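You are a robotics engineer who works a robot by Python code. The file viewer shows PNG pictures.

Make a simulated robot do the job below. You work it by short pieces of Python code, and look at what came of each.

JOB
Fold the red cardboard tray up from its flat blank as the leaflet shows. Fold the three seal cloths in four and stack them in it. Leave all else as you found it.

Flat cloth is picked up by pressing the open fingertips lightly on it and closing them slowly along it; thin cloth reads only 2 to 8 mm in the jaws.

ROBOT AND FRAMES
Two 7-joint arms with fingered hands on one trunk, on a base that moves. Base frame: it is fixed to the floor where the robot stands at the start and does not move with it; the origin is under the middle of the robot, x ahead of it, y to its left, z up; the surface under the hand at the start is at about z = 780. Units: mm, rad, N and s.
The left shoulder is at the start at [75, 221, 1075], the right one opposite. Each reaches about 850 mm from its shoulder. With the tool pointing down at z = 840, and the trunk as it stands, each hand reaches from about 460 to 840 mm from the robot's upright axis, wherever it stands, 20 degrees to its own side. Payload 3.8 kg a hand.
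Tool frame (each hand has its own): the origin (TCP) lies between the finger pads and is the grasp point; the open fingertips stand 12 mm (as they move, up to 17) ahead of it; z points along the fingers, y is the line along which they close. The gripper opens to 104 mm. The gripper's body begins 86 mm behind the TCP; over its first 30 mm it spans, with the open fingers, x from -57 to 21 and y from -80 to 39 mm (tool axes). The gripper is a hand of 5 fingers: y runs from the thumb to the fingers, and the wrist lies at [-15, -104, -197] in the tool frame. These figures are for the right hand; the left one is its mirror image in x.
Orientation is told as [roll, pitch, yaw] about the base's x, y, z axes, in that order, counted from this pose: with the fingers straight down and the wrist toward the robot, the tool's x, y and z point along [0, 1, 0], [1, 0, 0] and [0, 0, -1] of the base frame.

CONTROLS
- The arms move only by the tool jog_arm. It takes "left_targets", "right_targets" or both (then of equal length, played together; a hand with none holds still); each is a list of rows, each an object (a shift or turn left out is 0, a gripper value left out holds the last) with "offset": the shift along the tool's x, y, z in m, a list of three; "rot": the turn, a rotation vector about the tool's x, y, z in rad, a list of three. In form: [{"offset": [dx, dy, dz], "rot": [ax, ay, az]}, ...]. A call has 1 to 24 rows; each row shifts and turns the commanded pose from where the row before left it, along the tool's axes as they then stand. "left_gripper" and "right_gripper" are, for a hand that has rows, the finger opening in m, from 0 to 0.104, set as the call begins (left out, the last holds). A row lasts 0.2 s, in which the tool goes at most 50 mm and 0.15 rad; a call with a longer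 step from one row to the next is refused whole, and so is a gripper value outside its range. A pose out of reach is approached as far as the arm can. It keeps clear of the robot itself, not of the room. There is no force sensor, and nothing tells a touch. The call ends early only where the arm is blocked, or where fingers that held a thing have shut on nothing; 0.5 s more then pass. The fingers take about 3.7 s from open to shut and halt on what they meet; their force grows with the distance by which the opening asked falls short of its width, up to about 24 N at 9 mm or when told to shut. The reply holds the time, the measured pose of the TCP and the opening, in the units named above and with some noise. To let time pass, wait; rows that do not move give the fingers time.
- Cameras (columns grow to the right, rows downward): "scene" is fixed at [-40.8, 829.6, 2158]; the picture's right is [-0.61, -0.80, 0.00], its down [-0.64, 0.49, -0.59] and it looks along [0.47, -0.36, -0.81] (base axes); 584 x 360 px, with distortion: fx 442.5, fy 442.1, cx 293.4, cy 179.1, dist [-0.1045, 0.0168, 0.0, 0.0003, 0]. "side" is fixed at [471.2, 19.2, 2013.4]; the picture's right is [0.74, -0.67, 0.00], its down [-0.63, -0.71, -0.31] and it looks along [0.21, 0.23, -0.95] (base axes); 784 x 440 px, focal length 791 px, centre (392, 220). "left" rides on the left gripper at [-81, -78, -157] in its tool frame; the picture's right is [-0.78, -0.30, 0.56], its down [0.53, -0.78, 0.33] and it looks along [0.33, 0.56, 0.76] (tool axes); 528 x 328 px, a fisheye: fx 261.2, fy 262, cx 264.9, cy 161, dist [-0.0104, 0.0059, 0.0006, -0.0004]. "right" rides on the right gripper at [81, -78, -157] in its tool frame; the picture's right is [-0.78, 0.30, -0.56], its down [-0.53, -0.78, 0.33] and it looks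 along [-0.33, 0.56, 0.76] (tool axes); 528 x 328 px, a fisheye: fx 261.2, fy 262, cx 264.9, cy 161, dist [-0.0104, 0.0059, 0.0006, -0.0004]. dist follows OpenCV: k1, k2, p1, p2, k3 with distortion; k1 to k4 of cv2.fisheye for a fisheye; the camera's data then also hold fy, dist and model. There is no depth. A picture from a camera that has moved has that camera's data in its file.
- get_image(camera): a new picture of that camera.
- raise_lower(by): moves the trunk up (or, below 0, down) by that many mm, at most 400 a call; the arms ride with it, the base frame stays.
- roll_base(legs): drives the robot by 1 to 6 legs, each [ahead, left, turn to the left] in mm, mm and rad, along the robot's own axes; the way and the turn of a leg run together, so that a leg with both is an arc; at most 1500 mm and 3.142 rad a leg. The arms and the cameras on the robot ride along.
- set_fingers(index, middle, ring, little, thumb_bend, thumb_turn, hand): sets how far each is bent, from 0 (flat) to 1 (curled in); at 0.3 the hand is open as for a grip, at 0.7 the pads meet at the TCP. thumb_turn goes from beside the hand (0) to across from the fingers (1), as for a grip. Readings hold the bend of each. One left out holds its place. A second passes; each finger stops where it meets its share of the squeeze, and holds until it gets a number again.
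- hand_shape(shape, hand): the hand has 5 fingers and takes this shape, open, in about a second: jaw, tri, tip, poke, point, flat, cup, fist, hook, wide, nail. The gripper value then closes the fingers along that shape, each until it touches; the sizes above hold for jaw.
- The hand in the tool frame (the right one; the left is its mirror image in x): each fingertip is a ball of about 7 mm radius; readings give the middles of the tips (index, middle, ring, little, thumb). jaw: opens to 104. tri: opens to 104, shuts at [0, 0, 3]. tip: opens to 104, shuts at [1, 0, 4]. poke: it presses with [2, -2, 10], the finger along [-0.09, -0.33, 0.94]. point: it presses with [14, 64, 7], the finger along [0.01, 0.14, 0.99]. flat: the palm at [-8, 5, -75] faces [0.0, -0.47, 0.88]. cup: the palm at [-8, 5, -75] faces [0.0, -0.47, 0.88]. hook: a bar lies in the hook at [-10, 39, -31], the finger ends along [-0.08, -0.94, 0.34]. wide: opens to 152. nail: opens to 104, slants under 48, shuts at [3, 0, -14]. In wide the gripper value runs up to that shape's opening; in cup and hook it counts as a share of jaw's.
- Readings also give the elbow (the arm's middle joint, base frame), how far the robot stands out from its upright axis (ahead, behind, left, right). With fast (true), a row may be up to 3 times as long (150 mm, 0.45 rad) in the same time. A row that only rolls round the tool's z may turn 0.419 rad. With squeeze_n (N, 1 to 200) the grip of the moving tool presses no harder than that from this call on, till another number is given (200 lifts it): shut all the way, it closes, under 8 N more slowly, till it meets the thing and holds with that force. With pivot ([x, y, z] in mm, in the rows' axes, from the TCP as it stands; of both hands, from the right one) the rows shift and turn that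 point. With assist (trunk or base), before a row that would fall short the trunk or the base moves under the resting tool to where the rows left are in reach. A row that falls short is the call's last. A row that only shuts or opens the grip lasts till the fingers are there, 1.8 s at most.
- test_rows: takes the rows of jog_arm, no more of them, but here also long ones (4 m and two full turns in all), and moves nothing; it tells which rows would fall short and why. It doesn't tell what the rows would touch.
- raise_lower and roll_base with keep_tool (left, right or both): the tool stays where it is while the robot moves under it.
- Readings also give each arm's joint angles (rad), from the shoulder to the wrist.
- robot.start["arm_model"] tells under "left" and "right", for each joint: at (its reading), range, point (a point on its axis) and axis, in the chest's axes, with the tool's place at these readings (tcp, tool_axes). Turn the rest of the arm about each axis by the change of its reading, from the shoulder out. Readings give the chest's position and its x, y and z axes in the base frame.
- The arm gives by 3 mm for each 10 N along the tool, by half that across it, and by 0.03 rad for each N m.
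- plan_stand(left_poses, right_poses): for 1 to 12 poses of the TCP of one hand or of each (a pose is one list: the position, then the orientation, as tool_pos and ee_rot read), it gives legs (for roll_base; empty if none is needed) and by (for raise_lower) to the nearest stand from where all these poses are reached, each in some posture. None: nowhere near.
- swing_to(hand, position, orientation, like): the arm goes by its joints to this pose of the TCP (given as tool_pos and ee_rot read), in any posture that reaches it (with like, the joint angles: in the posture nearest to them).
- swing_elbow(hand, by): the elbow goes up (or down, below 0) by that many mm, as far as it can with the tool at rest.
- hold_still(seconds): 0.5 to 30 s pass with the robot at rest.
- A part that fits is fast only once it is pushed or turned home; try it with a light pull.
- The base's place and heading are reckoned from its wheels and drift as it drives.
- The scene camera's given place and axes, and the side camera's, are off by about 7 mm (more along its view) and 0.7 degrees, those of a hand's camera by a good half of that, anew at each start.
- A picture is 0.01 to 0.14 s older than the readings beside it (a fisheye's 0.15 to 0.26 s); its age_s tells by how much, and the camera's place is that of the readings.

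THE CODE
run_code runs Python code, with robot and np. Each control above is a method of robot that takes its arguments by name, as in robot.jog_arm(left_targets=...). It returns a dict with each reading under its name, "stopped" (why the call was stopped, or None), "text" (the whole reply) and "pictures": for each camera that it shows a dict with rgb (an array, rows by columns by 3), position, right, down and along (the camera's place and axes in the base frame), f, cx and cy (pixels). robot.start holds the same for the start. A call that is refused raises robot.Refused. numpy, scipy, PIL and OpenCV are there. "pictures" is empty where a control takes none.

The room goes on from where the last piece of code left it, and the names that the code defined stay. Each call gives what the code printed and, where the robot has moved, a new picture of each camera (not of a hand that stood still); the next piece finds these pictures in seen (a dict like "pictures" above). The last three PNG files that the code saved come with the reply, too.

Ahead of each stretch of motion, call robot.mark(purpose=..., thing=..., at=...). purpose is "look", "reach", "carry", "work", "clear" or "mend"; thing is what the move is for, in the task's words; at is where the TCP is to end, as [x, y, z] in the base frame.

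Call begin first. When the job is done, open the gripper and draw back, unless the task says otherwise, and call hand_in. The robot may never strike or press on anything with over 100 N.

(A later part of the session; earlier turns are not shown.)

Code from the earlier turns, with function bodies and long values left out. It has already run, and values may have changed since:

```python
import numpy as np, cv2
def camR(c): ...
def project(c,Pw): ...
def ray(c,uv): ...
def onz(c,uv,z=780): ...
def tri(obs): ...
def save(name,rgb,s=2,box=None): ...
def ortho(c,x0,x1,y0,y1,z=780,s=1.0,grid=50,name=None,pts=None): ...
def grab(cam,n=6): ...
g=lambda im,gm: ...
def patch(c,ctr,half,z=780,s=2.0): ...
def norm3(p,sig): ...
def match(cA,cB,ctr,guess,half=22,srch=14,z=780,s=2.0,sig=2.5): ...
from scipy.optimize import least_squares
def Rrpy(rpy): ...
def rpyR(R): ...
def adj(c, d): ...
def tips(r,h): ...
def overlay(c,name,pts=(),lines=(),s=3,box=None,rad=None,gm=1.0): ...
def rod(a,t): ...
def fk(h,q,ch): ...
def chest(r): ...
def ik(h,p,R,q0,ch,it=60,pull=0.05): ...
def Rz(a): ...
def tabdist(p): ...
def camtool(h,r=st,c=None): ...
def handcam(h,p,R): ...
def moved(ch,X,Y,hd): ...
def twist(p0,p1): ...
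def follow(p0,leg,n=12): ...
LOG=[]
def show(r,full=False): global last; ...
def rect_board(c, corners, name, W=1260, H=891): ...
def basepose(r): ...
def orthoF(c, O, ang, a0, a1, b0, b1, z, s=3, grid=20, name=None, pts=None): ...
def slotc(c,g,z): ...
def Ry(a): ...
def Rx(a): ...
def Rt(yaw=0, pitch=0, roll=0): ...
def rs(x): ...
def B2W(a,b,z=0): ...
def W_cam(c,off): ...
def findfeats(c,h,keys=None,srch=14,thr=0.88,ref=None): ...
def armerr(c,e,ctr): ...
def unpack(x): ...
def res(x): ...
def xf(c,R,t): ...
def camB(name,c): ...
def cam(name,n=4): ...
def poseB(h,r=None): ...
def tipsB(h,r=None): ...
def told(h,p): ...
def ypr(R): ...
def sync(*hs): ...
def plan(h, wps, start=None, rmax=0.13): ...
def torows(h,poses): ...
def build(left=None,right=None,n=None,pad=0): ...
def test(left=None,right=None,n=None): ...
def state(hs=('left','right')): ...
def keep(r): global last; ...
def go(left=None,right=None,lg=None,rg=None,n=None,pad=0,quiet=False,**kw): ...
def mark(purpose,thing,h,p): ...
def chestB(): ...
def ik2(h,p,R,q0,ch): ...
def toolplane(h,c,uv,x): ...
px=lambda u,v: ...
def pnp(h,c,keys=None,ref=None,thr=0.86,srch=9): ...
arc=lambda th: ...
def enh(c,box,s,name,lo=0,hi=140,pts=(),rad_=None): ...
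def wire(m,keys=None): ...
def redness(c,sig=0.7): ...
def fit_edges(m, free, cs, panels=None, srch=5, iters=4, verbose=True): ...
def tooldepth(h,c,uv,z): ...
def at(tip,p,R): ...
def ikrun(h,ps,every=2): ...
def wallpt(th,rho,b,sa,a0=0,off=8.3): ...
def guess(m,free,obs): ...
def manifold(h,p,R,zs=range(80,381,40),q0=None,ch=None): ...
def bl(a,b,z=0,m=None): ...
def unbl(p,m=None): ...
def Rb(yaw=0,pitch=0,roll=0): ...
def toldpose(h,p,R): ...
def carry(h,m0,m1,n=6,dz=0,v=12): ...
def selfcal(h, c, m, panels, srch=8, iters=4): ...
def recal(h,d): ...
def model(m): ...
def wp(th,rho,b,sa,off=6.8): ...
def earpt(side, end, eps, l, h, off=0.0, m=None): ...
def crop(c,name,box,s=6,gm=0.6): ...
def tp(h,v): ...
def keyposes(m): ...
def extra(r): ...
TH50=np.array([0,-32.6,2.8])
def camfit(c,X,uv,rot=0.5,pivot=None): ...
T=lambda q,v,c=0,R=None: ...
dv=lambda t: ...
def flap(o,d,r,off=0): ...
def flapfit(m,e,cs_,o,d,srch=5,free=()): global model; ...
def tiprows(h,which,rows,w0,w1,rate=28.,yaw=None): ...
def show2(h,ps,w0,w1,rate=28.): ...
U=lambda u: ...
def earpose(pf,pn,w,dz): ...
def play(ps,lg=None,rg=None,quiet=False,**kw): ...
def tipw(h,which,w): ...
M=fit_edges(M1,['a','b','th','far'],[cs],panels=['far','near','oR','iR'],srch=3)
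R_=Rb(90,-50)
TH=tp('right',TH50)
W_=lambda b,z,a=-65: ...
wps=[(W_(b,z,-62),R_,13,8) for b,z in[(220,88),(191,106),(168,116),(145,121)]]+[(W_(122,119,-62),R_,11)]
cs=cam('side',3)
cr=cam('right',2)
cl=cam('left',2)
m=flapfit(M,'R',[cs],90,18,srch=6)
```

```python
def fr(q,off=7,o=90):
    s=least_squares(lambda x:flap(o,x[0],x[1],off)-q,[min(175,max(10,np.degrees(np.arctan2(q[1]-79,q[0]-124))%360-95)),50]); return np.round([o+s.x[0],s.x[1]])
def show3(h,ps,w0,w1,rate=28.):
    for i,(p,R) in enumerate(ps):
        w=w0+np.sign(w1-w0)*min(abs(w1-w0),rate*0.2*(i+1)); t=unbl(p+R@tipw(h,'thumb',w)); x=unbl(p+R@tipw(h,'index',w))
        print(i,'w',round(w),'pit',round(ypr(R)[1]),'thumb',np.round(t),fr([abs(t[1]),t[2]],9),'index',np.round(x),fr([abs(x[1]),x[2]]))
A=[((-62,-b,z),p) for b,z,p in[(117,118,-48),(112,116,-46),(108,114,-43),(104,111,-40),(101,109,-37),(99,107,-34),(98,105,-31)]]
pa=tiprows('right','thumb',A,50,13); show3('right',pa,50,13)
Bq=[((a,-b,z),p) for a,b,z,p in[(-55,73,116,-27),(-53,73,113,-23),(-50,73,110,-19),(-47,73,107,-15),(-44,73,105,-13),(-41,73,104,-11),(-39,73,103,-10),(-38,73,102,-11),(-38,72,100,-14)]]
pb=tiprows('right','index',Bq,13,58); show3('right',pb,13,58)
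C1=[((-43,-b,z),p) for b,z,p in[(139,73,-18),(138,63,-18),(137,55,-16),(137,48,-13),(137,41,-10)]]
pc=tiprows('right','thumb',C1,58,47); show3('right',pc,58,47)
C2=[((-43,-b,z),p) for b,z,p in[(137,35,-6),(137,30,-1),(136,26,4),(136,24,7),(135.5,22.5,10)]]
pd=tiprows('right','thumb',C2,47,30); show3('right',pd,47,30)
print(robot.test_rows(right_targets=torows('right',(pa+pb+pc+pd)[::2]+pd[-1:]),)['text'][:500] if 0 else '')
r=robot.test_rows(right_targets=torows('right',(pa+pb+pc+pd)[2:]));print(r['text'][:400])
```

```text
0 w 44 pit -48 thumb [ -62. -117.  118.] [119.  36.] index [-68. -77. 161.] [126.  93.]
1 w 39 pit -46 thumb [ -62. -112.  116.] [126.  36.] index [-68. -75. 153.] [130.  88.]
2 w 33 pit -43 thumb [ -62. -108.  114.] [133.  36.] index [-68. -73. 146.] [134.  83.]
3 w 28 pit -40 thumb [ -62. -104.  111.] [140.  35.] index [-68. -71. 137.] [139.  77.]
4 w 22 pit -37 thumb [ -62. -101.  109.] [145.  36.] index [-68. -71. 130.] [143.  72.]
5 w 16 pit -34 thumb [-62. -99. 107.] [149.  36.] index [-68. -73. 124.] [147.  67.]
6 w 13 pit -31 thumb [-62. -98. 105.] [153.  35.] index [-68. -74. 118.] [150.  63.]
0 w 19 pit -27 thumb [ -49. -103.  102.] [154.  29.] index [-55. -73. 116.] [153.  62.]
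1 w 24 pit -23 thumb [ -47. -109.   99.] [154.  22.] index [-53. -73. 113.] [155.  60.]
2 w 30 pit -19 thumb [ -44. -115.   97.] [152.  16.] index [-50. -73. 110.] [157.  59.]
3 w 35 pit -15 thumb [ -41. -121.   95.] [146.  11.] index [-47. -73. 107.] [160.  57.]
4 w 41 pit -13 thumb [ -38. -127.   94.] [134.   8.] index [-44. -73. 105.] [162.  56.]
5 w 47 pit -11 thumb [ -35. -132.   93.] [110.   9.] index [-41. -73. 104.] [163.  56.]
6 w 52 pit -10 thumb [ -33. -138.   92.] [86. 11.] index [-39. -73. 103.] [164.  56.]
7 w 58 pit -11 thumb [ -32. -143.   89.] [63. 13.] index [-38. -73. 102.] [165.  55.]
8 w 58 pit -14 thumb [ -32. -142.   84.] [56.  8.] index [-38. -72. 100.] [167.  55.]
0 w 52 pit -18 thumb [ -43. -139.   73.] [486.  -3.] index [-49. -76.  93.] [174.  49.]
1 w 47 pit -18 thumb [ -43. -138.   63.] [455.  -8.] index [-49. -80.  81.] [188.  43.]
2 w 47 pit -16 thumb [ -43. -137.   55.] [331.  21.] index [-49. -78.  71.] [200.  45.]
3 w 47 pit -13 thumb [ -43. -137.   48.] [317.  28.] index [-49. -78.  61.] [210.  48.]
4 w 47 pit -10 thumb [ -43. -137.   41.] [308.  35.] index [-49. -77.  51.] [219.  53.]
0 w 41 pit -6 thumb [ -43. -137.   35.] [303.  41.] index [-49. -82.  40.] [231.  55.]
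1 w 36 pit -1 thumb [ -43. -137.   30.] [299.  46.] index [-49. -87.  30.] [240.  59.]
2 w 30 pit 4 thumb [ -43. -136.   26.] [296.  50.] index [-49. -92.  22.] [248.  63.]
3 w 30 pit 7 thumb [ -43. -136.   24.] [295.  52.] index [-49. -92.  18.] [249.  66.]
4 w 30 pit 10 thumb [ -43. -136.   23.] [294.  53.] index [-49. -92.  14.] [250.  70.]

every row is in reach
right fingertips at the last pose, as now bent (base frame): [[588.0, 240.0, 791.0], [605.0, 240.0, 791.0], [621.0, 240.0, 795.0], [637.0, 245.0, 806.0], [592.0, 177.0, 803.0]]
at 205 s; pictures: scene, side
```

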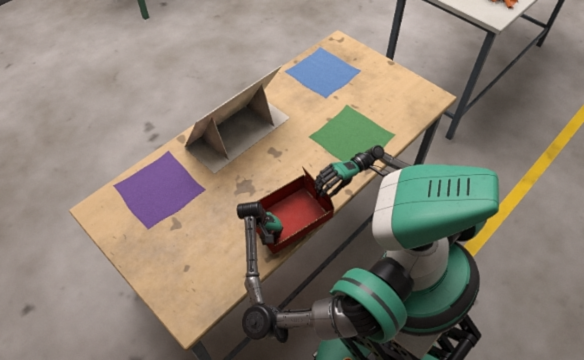

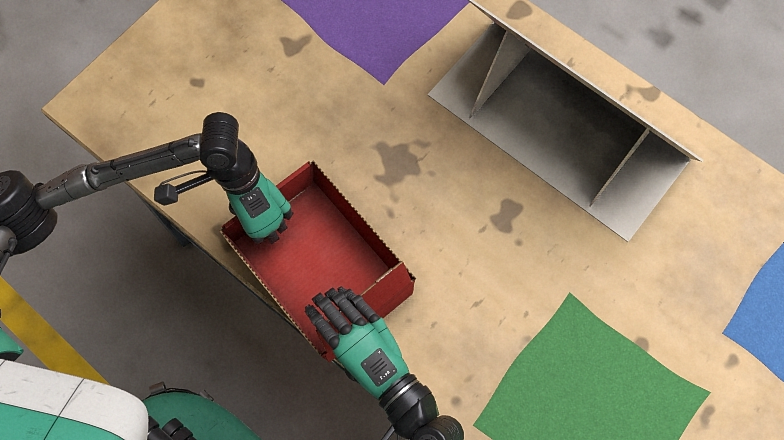

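```python
mark('work','right inner wall of the red tray',h='right',p=pa[-1][0])
play({'right':pa},rg=13); 
cs=cam('side',2); m=flapfit(M,'R',[cs],90,60,srch=6)
print('thumb',np.round(unbl(tipsB('right')[4])),'index',np.round(unbl(tipsB('right')[0])))
cr=cam('right',2); cl=cam('left',2)
overlay(cs,'s.png',pts=list(tipsB('right')),lines=wire(m),s=3,box=(200,120,600,440))
overlay(cr,'r.png',pts=list(tipsB('right')),lines=wire(m,['oR','iR']),s=2)
overlay(cl,'l.png',pts=list(tipsB('right')),lines=wire(m,['oR','iR']),s=2,gm=0.6)
```

```text
right p [-125.3  -37.5  116. ] ypr [ 79.  -31.3   0. ] err [-0.7 -0.4  1.1] [ 0.3 -0.1  0.3] w 8.5 q [ 0.65  0.88 -0.45  2.13  1.77 -0.97 -0.73]
   tips [[-129.6, -28.6, 116.7], [-114.0, -30.6, 117.9], [-97.0, -32.7, 123.4], [-82.4, -45.3, 129.6], [-126.7, -38.9, 118.0]]
{'a': -46.6, 'b': 36.1, 'th': -11.4, 'far': 86.2, 'near': 86.0, 'tilt': 0, 'eLf': 90, 'eRf': 92, 'eRn': 95, 'eLn': 90, 'oL': 90, 'sL': 90, 'iL': 90, 'oR': 88.9, 'sR': 16.4} med 1.11 {'oR': 9, 'iR': 13}
thumb [-64. -89. 118.] index [-69. -80. 117.]
at 207 s; pictures: scene, right, side, s.png, r.png, l.png
```

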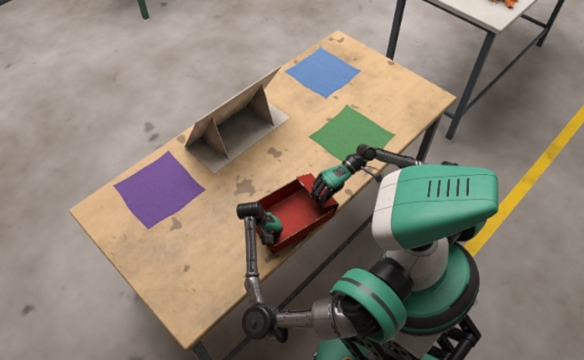

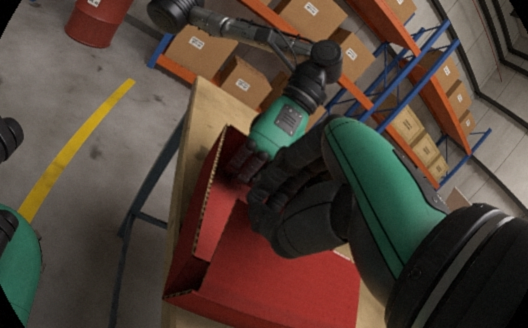

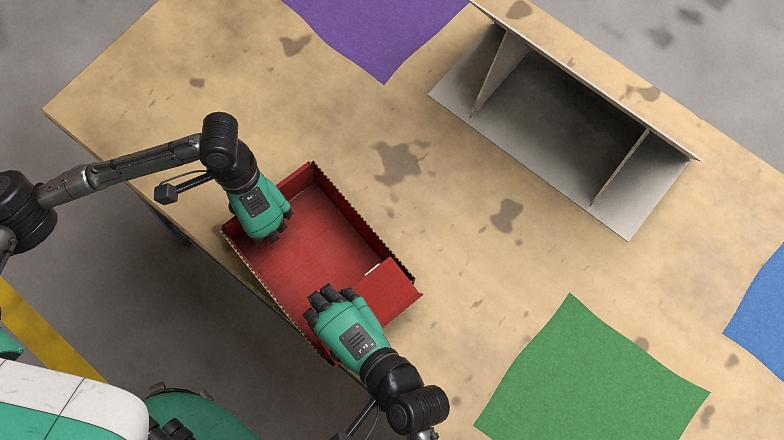

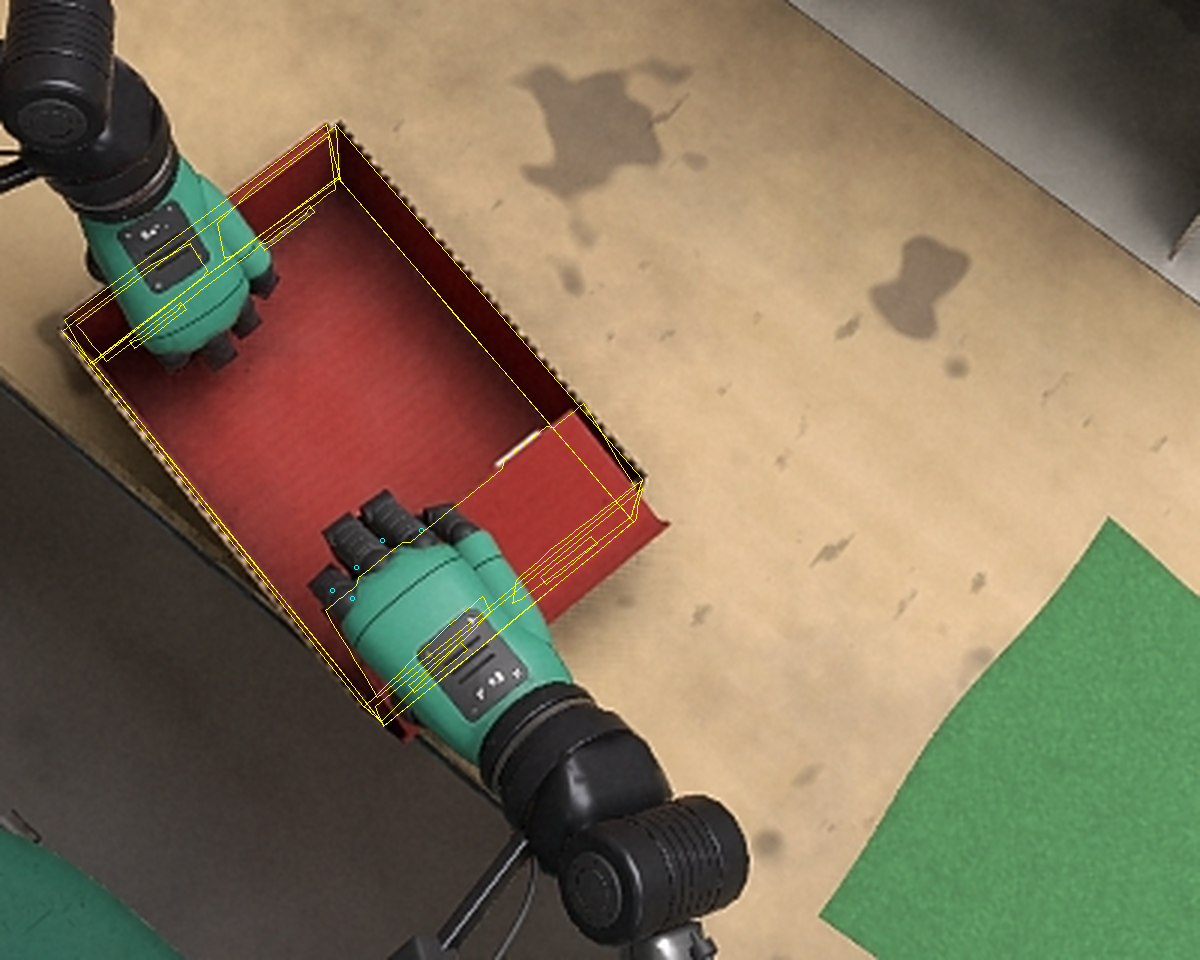

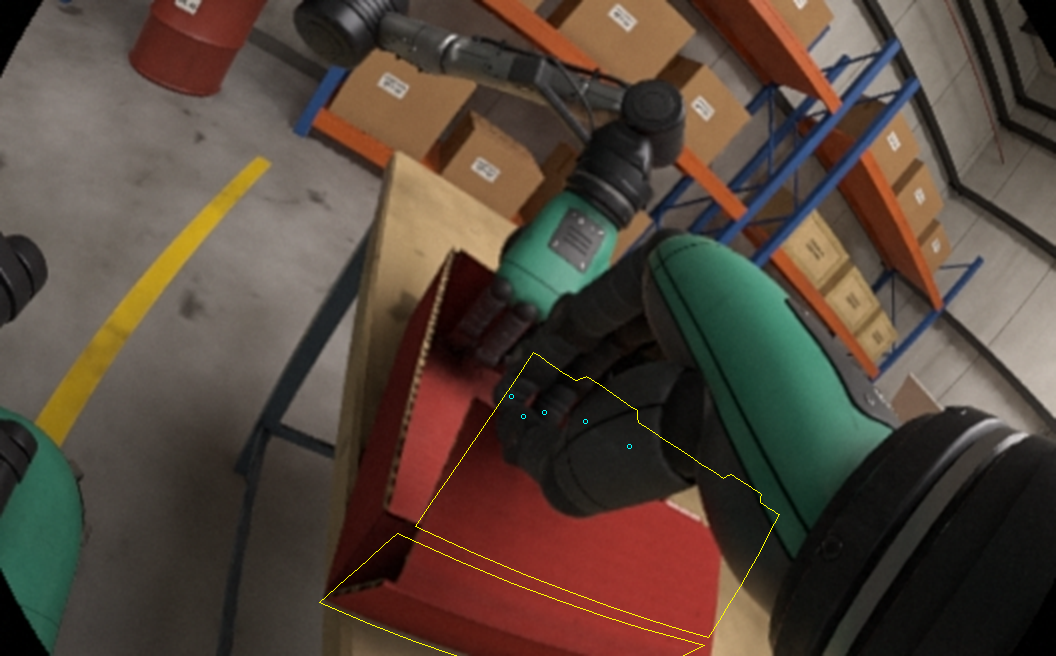

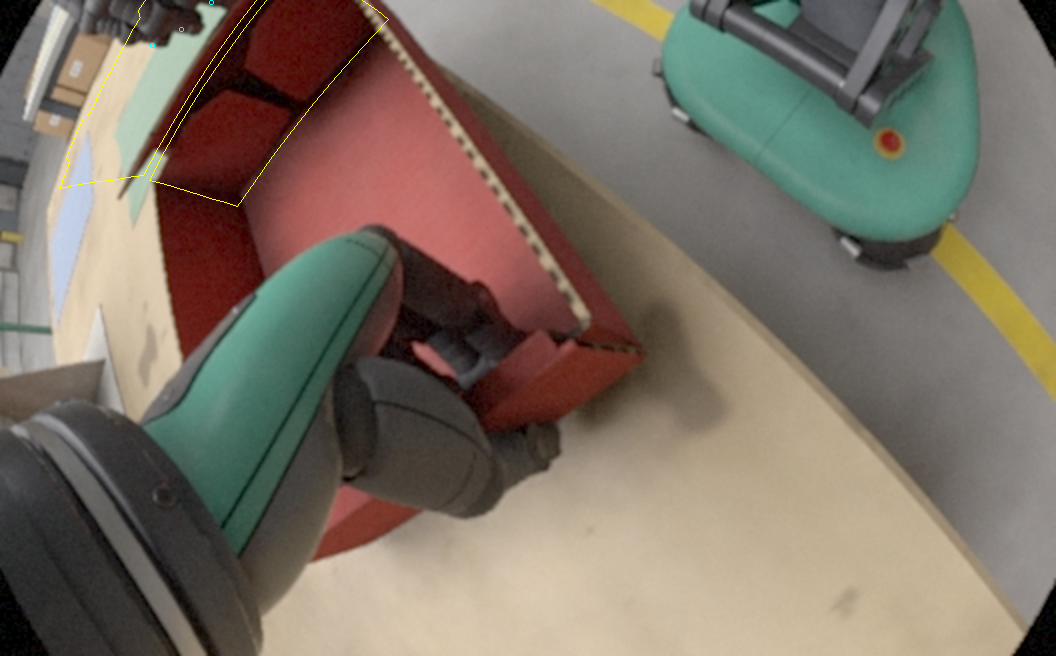

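```python
print(last['right_bend'],last['right_fingertips'],last['right_shape'])
for o,d in[(72,80),(72,95),(75,70)]:
    m=flapfit(M,'R',[cs,cr,cl],o,d,srch=6)
crop(cr,'r0.png',(130,130,400,328),4,0.6)
crop(cl,'l0.png',(30,0,230,140),5,0.6)
overlay(cs,'s.png',pts=list(tipsB('right')),lines=wire(m,['oR','iR']),s=6,box=(290,240,450,400))
```

```text
[0.7, 0.7, 0.66, 0.7, 0.66, 1.0] [[5.9, 7.1, 3.5], [-9.8, 8.6, 3.0], [-26.9, 12.5, -1.0], [-43.6, 7.5, -11.3], [1.1, -0.4, -2.5]] wide
{'a': -46.6, 'b': 36.1, 'th': -11.4, 'far': 86.2, 'near': 86.0, 'tilt': 0, 'eLf': 90, 'eRf': 92, 'eRn': 95, 'eLn': 90, 'oL': 90, 'sL': 90, 'iL': 90, 'oR': 71.4, 'sR': 43.0} med 0.36 {'oR': 15, 'iR': 52}
{'a': -46.6, 'b': 36.1, 'th': -11.4, 'far': 86.2, 'near': 86.0, 'tilt': 0, 'eLf': 90, 'eRf': 92, 'eRn': 95, 'eLn': 90, 'oL': 90, 'sL': 90, 'iL': 90, 'oR': 71.7, 'sR': 11.5} med 0.08 {'oR': 15, 'iR': 24}
{'a': -46.6, 'b': 36.1, 'th': -11.4, 'far': 86.2, 'near': 86.0, 'tilt': 0, 'eLf': 90, 'eRf': 92, 'eRn': 95, 'eLn': 90, 'oL': 90, 'sL': 90, 'iL': 90, 'oR': 71.1, 'sR': 24.5} med 0.51 {'oR': 15, 'iR': 27}
at 207 s; pictures: r0.png, l0.png, s.png
```

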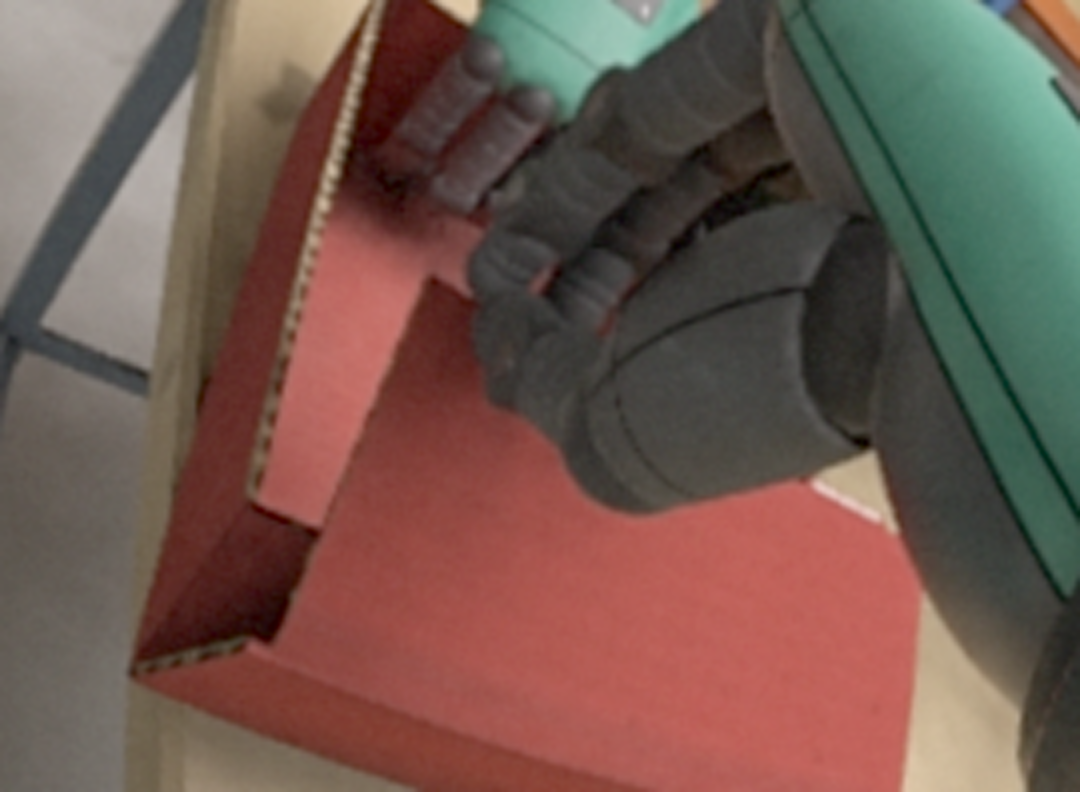

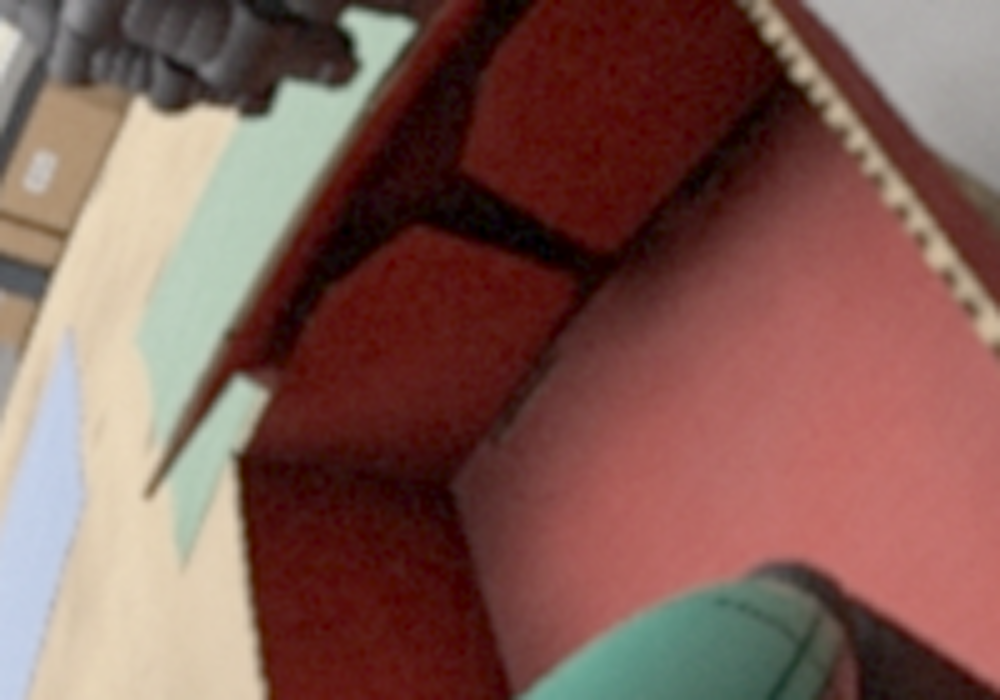

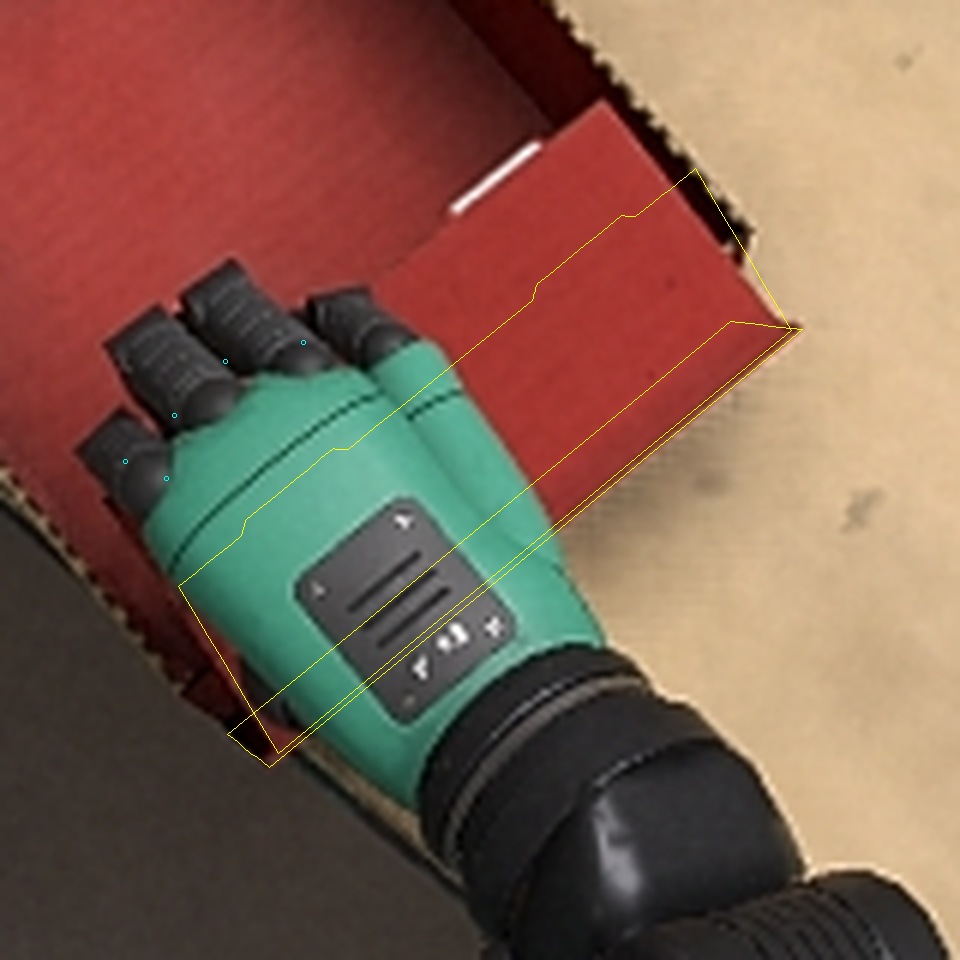

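```python
print(np.round(flap(71.4,86,55,9)),np.round(flap(71.4,86,0,0)))
for w in(0,8,13,20,30,50,72): print(w,np.round(tipw('right','index',w),1),np.round(tipw('right','thumb',w),1))
Bq=[((a,-b,z),p) for a,b,z,p in[(-66,88,114,-28),(-63,95,110,-24),(-60,99,108,-20),(-57,100,107,-17),(-54,100,107,-14),(-52,99,107,-12),(-50,98,107,-11),(-49,97,108,-12),(-49,96,108,-16),(-49,95,108,-22),(-49,94,109,-28),(-49,93,109,-33)]]
pb=tiprows('right','index',Bq,3,74,rate=41); show3('right',pb,3,74,41); print(); show3('right',pb,3,74,28)
```

```text
[102. 107.] [149.  78.]
0 [5.8 7.  4. ] [ 0. -8.  3.]
8 [ 5.8 10.8  4. ] [  0. -12.   3.]
13 [ 5.8 13.2  3.9] [  0.  -14.4   3. ]
20 [ 5.8 16.6  3.9] [  0.  -17.9   3. ]
30 [ 5.8 21.4  3.9] [  0.  -22.8   2.9]
50 [ 5.8 31.   3.8] [  0.  -32.7   2.9]
72 [ 5.8 42.   3.8] [  0.  -43.7   2.9]
0 w 11 pit -28 thumb [ -60. -111.  103.] [144.  24.] index [-66. -88. 114.] [147.  49.]
1 w 19 pit -24 thumb [ -57. -126.   97.] [125.  12.] index [-63. -95. 110.] [146.  41.]
2 w 28 pit -20 thumb [ -54. -139.   95.] [84. 14.] index [-60. -99. 108.] [145.  37.]
3 w 36 pit -17 thumb [ -51. -148.   93.] [57. 20.] index [ -57. -100.  107.] [146.  35.]
4 w 44 pit -14 thumb [ -48. -156.   94.] [44. 27.] index [ -54. -100.  107.] [146.  35.]
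5 w 52 pit -12 thumb [ -46. -164.   94.] [36. 34.] index [-52. -99. 107.] [146.  36.]
6 w 60 pit -11 thumb [ -44. -171.   94.] [30. 41.] index [-50. -98. 107.] [147.  37.]
7 w 69 pit -12 thumb [ -43. -178.   92.] [24. 47.] index [-49. -97. 108.] [147.  38.]
8 w 74 pit -16 thumb [ -43. -181.   85.] [15. 48.] index [-49. -96. 108.] [148.  39.]
9 w 74 pit -22 thumb [ -43. -177.   76.] [375.  52.] index [-49. -95. 108.] [148.  40.]
10 w 74 pit -28 thumb [ -43. -172.   69.] [367.  47.] index [-49. -94. 109.] [148.  41.]
11 w 74 pit -33 thumb [ -43. -167.   62.] [359.  43.] index [-49. -93. 109.] [149.  42.]

0 w 9 pit -28 thumb [ -60. -110.  103.] [144.  25.] index [-66. -89. 113.] [147.  48.]
1 w 14 pit -24 thumb [ -57. -124.   98.] [130.  14.] index [-63. -97. 109.] [146.  39.]
2 w 20 pit -20 thumb [ -54. -135.   96.] [97. 13.] index [ -60. -103.  107.] [144.  33.]
3 w 25 pit -17 thumb [ -51. -143.   95.] [71. 17.] index [ -57. -105.  106.] [143.  31.]
4 w 31 pit -14 thumb [ -48. -150.   95.] [55. 23.] index [ -54. -106.  105.] [142.  30.]
5 w 37 pit -12 thumb [ -46. -156.   96.] [47. 28.] index [ -52. -106.  105.] [142.  30.]
6 w 42 pit -11 thumb [ -44. -162.   95.] [39. 33.] index [ -50. -107.  105.] [141.  29.]
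7 w 48 pit -12 thumb [ -43. -168.   94.] [32. 38.] index [ -49. -107.  106.] [140.  30.]
8 w 53 pit -16 thumb [ -43. -171.   88.] [22. 39.] index [ -49. -106.  105.] [142.  30.]
9 w 59 pit -22 thumb [ -43. -170.   79.] [381.  45.] index [ -49. -102.  105.] [146.  33.]
10 w 65 pit -28 thumb [ -43. -168.   71.] [371.  43.] index [-49. -98. 107.] [147.  36.]
11 w 70 pit -33 thumb [ -43. -165.   63.] [360.  42.] index [-49. -95. 108.] [149.  40.]
at 207 s; pictures: none, as the robot has not moved
```

```python
mark('work','right inner wall of the red tray',h='right',p=pb[-1][0])
play({'right':pb+pb[-1:]},rg=74)
def look(o,d,srch=6):
    global cs,cr,cl,m
    cs=cam('side',2); cr=cam('right',2); cl=cam('left',2)
    m=flapfit(M,'R',[cs,cr,cl],o,d,srch=srch)
    print('thumb',np.round(unbl(tipsB('right')[4])),'fingers',np.round(unbl(tipsB('right')[:4])).tolist(),last['right_bend'])
    overlay(cs,'s.png',pts=list(tipsB('right')),lines=wire(m),s=3,box=(200,120,600,440))
    overlay(cr,'r.png',pts=list(tipsB('right')),lines=wire(m,['oR','iR']),s=2,gm=0.7)
    overlay(cl,'l.png',pts=list(tipsB('right')),lines=wire(m,['oR','iR']),s=4,gm=0.5,box=(30,0,330,200))
look(70,88)
```

```text
right p [-115.   -84.8   89.6] ypr [ 78.6 -33.1  -0.1] err [-0.2 -0.9  0.9] [ 0.1 -0.1 -0.1] w 73.8 q [ 0.5   0.94 -0.34  2.04  1.95 -0.98 -0.97]
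   tips [[-113.8, -45.6, 110.4], [-96.5, -47.8, 109.3], [-81.5, -54.0, 112.6], [-67.6, -63.2, 126.4], [-122.3, -120.3, 62.9]]
{'a': -46.6, 'b': 36.1, 'th': -11.4, 'far': 86.2, 'near': 86.0, 'tilt': 0, 'eLf': 90, 'eRf': 92, 'eRn': 95, 'eLn': 90, 'oL': 90, 'sL': 90, 'iL': 90, 'oR': 61.6, 'sR': 48.4} med 1.5 {'oR': 38, 'iR': 41}
thumb [ -43. -168.   63.] fingers [[-50.0, -93.0, 110.0], [-32.0, -92.0, 109.0], [-16.0, -95.0, 113.0], [-1.0, -101.0, 126.0]] [0.42, 0.41, 0.42, 0.42, 0.42, 0.99]
at 210 s; pictures: scene, right, side, s.png, r.png, l.png
```

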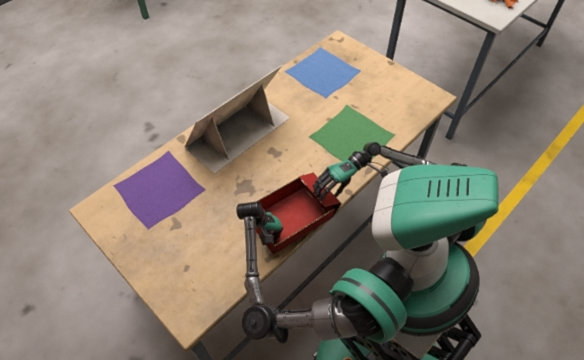

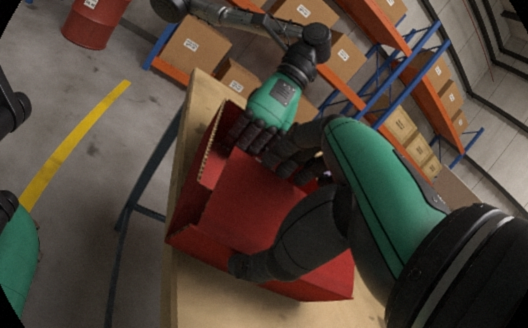

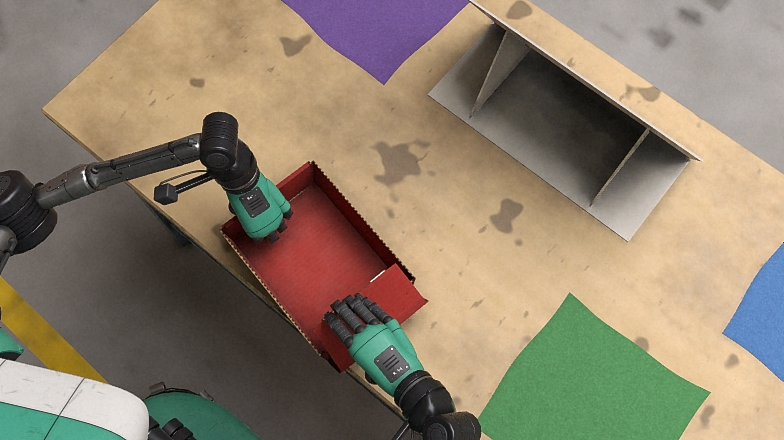

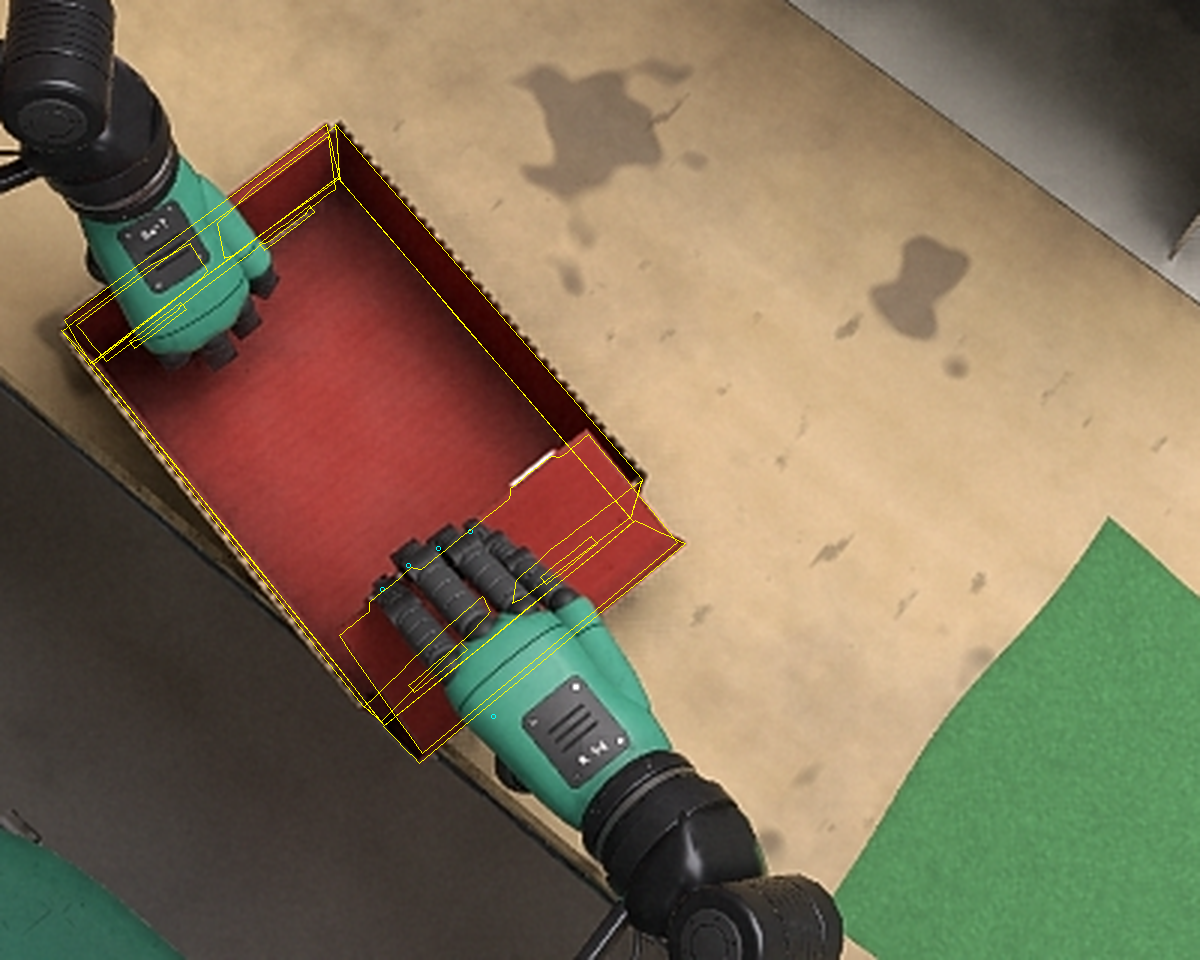

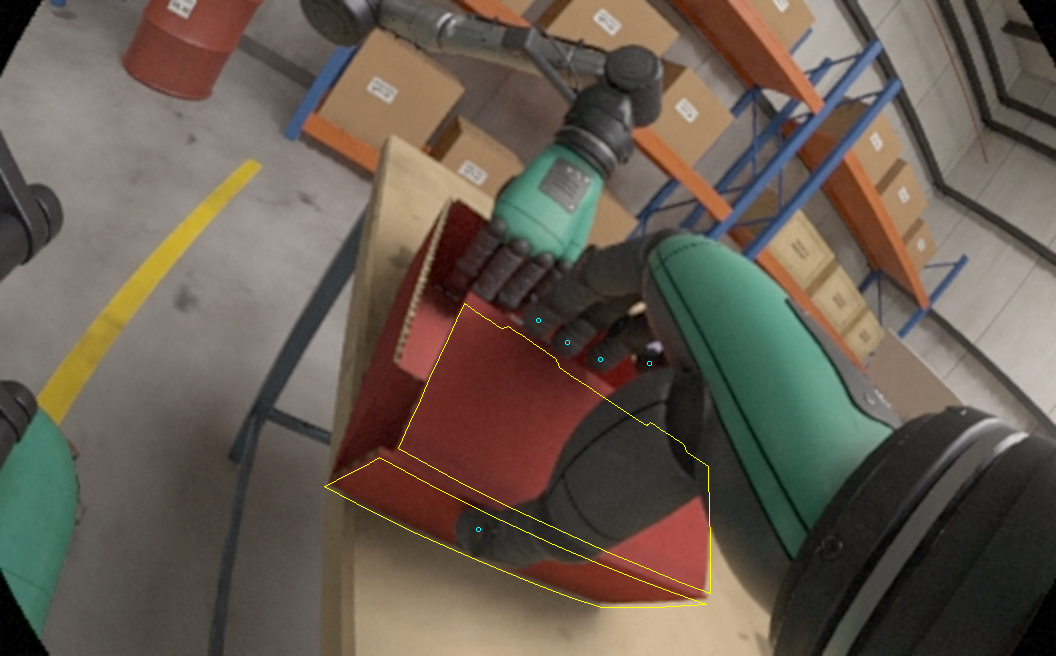

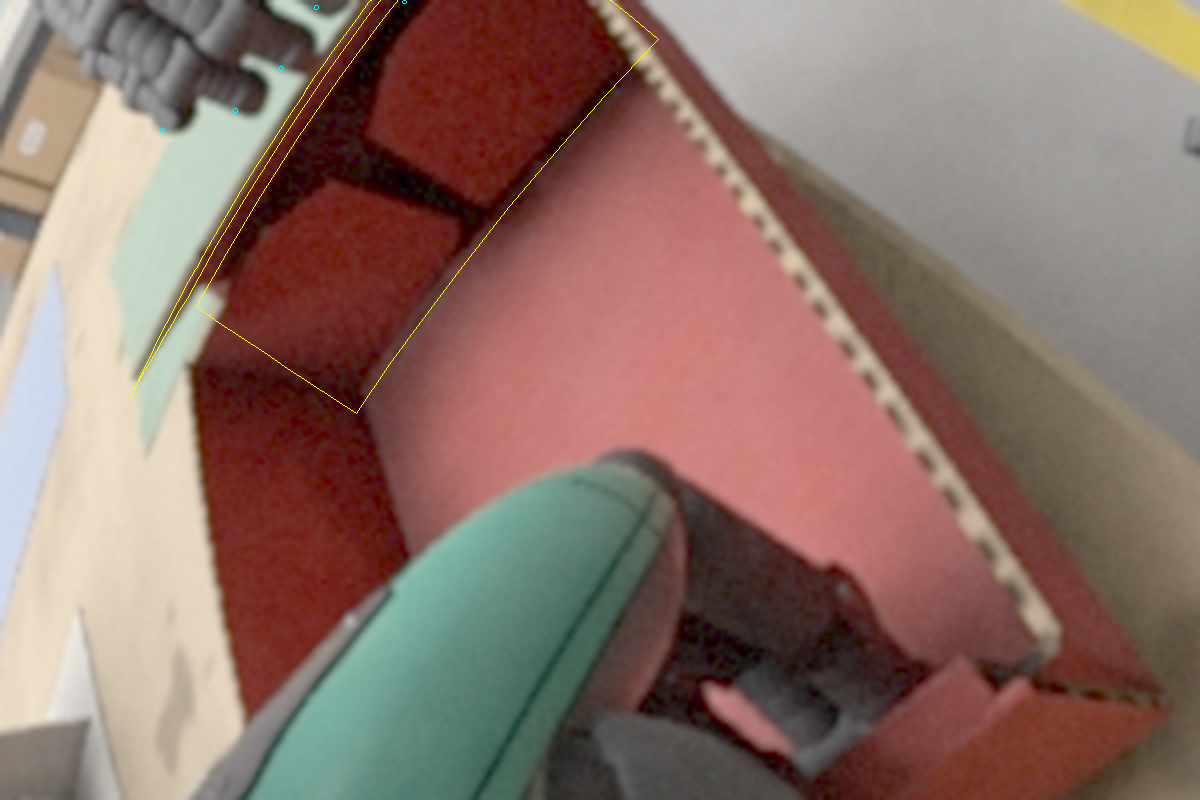

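```python
C1=[((-43,-b,z),p) for b,z,p in[(166,60,-35),(161,56,-37),(155,53,-38),(149,52,-39),(143,51,-39),(139,50,-38),(136.5,50,-35),(136,49,-31),(136,48,-25),(136,47,-19)]]
pc=tiprows('right','thumb',C1,74,60,rate=41); show3('right',pc,74,60,41)
mark('work','right inner wall of the red tray',h='right',p=pc[-1][0])
play({'right':pc+pc[-1:]},rg=60); state(('left',))
look(90,108)
```

```text
0 w 66 pit -35 thumb [ -43. -166.   60.] [356.  43.] index [ -49. -100.  105.] [148.  33.]
1 w 60 pit -37 thumb [ -43. -161.   56.] [499. -33.] index [ -49. -102.  100.] [155.  29.]
2 w 60 pit -38 thumb [ -43. -155.   53.] [488. -29.] index [-49. -96.  98.] [161.  32.]
3 w 60 pit -39 thumb [ -43. -149.   52.] [337.  32.] index [-49. -91.  98.] [164.  37.]
4 w 60 pit -39 thumb [ -43. -143.   51.] [330.  28.] index [-49. -85.  97.] [167.  42.]
5 w 60 pit -38 thumb [ -43. -139.   50.] [324.  27.] index [-49. -80.  95.] [171.  45.]
6 w 60 pit -35 thumb [ -43. -137.   50.] [320.  26.] index [-49. -76.  92.] [175.  49.]
7 w 60 pit -31 thumb [ -43. -136.   49.] [317.  27.] index [-49. -72.  86.] [181.  51.]
8 w 60 pit -25 thumb [ -43. -136.   48.] [316.  28.] index [-49. -69.  78.] [189.  54.]
9 w 60 pit -19 thumb [ -43. -136.   47.] [314.  29.] index [-49. -66.  70.] [196.  58.]
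right p [-109.8  -57.2   65.6] ypr [ 78.6 -18.9  -0.2] err [-1.  -2.5  3.6] [-0.1 -0.1 -0.1] w 44.5 q [ 0.76  0.88 -0.59  2.04  1.63 -1.06 -0.68]
   tips [[-110.4, -30.1, 71.8], [-93.2, -30.2, 72.7], [-78.6, -37.6, 74.5], [-63.0, -42.5, 86.8], [-114.4, -82.0, 55.2]]
left p [-62.8 167.7  18.3] ypr [-106.1   16.7    0.6] err [0.6 2.3 5.9] [-0.4 -0.5  0.1] w 8.8 q [ 1.09  0.67 -0.8   1.7   1.36 -1.7  -1.05]
   tips [[-70.9, 162.5, 13.0], [-55.0, 155.6, 13.2], [-39.4, 153.7, 18.7], [-25.7, 143.5, 27.5], [-59.7, 177.8, 19.0]]
{'a': -46.6, 'b': 36.1, 'th': -11.4, 'far': 86.2, 'near': 86.0, 'tilt': 0, 'eLf': 90, 'eRf': 92, 'eRn': 95, 'eLn': 90, 'oL': 90, 'sL': 90, 'iL': 90, 'oR': 94.5, 'sR': 47.7} med 1.17 {'oR': 49, 'iR': 24}
thumb [ -43. -129.   55.] fingers [[-49.0, -77.0, 72.0], [-33.0, -74.0, 73.0], [-17.0, -79.0, 75.0], [-1.0, -80.0, 87.0]] [0.55, 0.52, 0.55, 0.55, 0.53, 1.0]
at 213 s; pictures: scene, right, side, s.png, r.png, l.png
```

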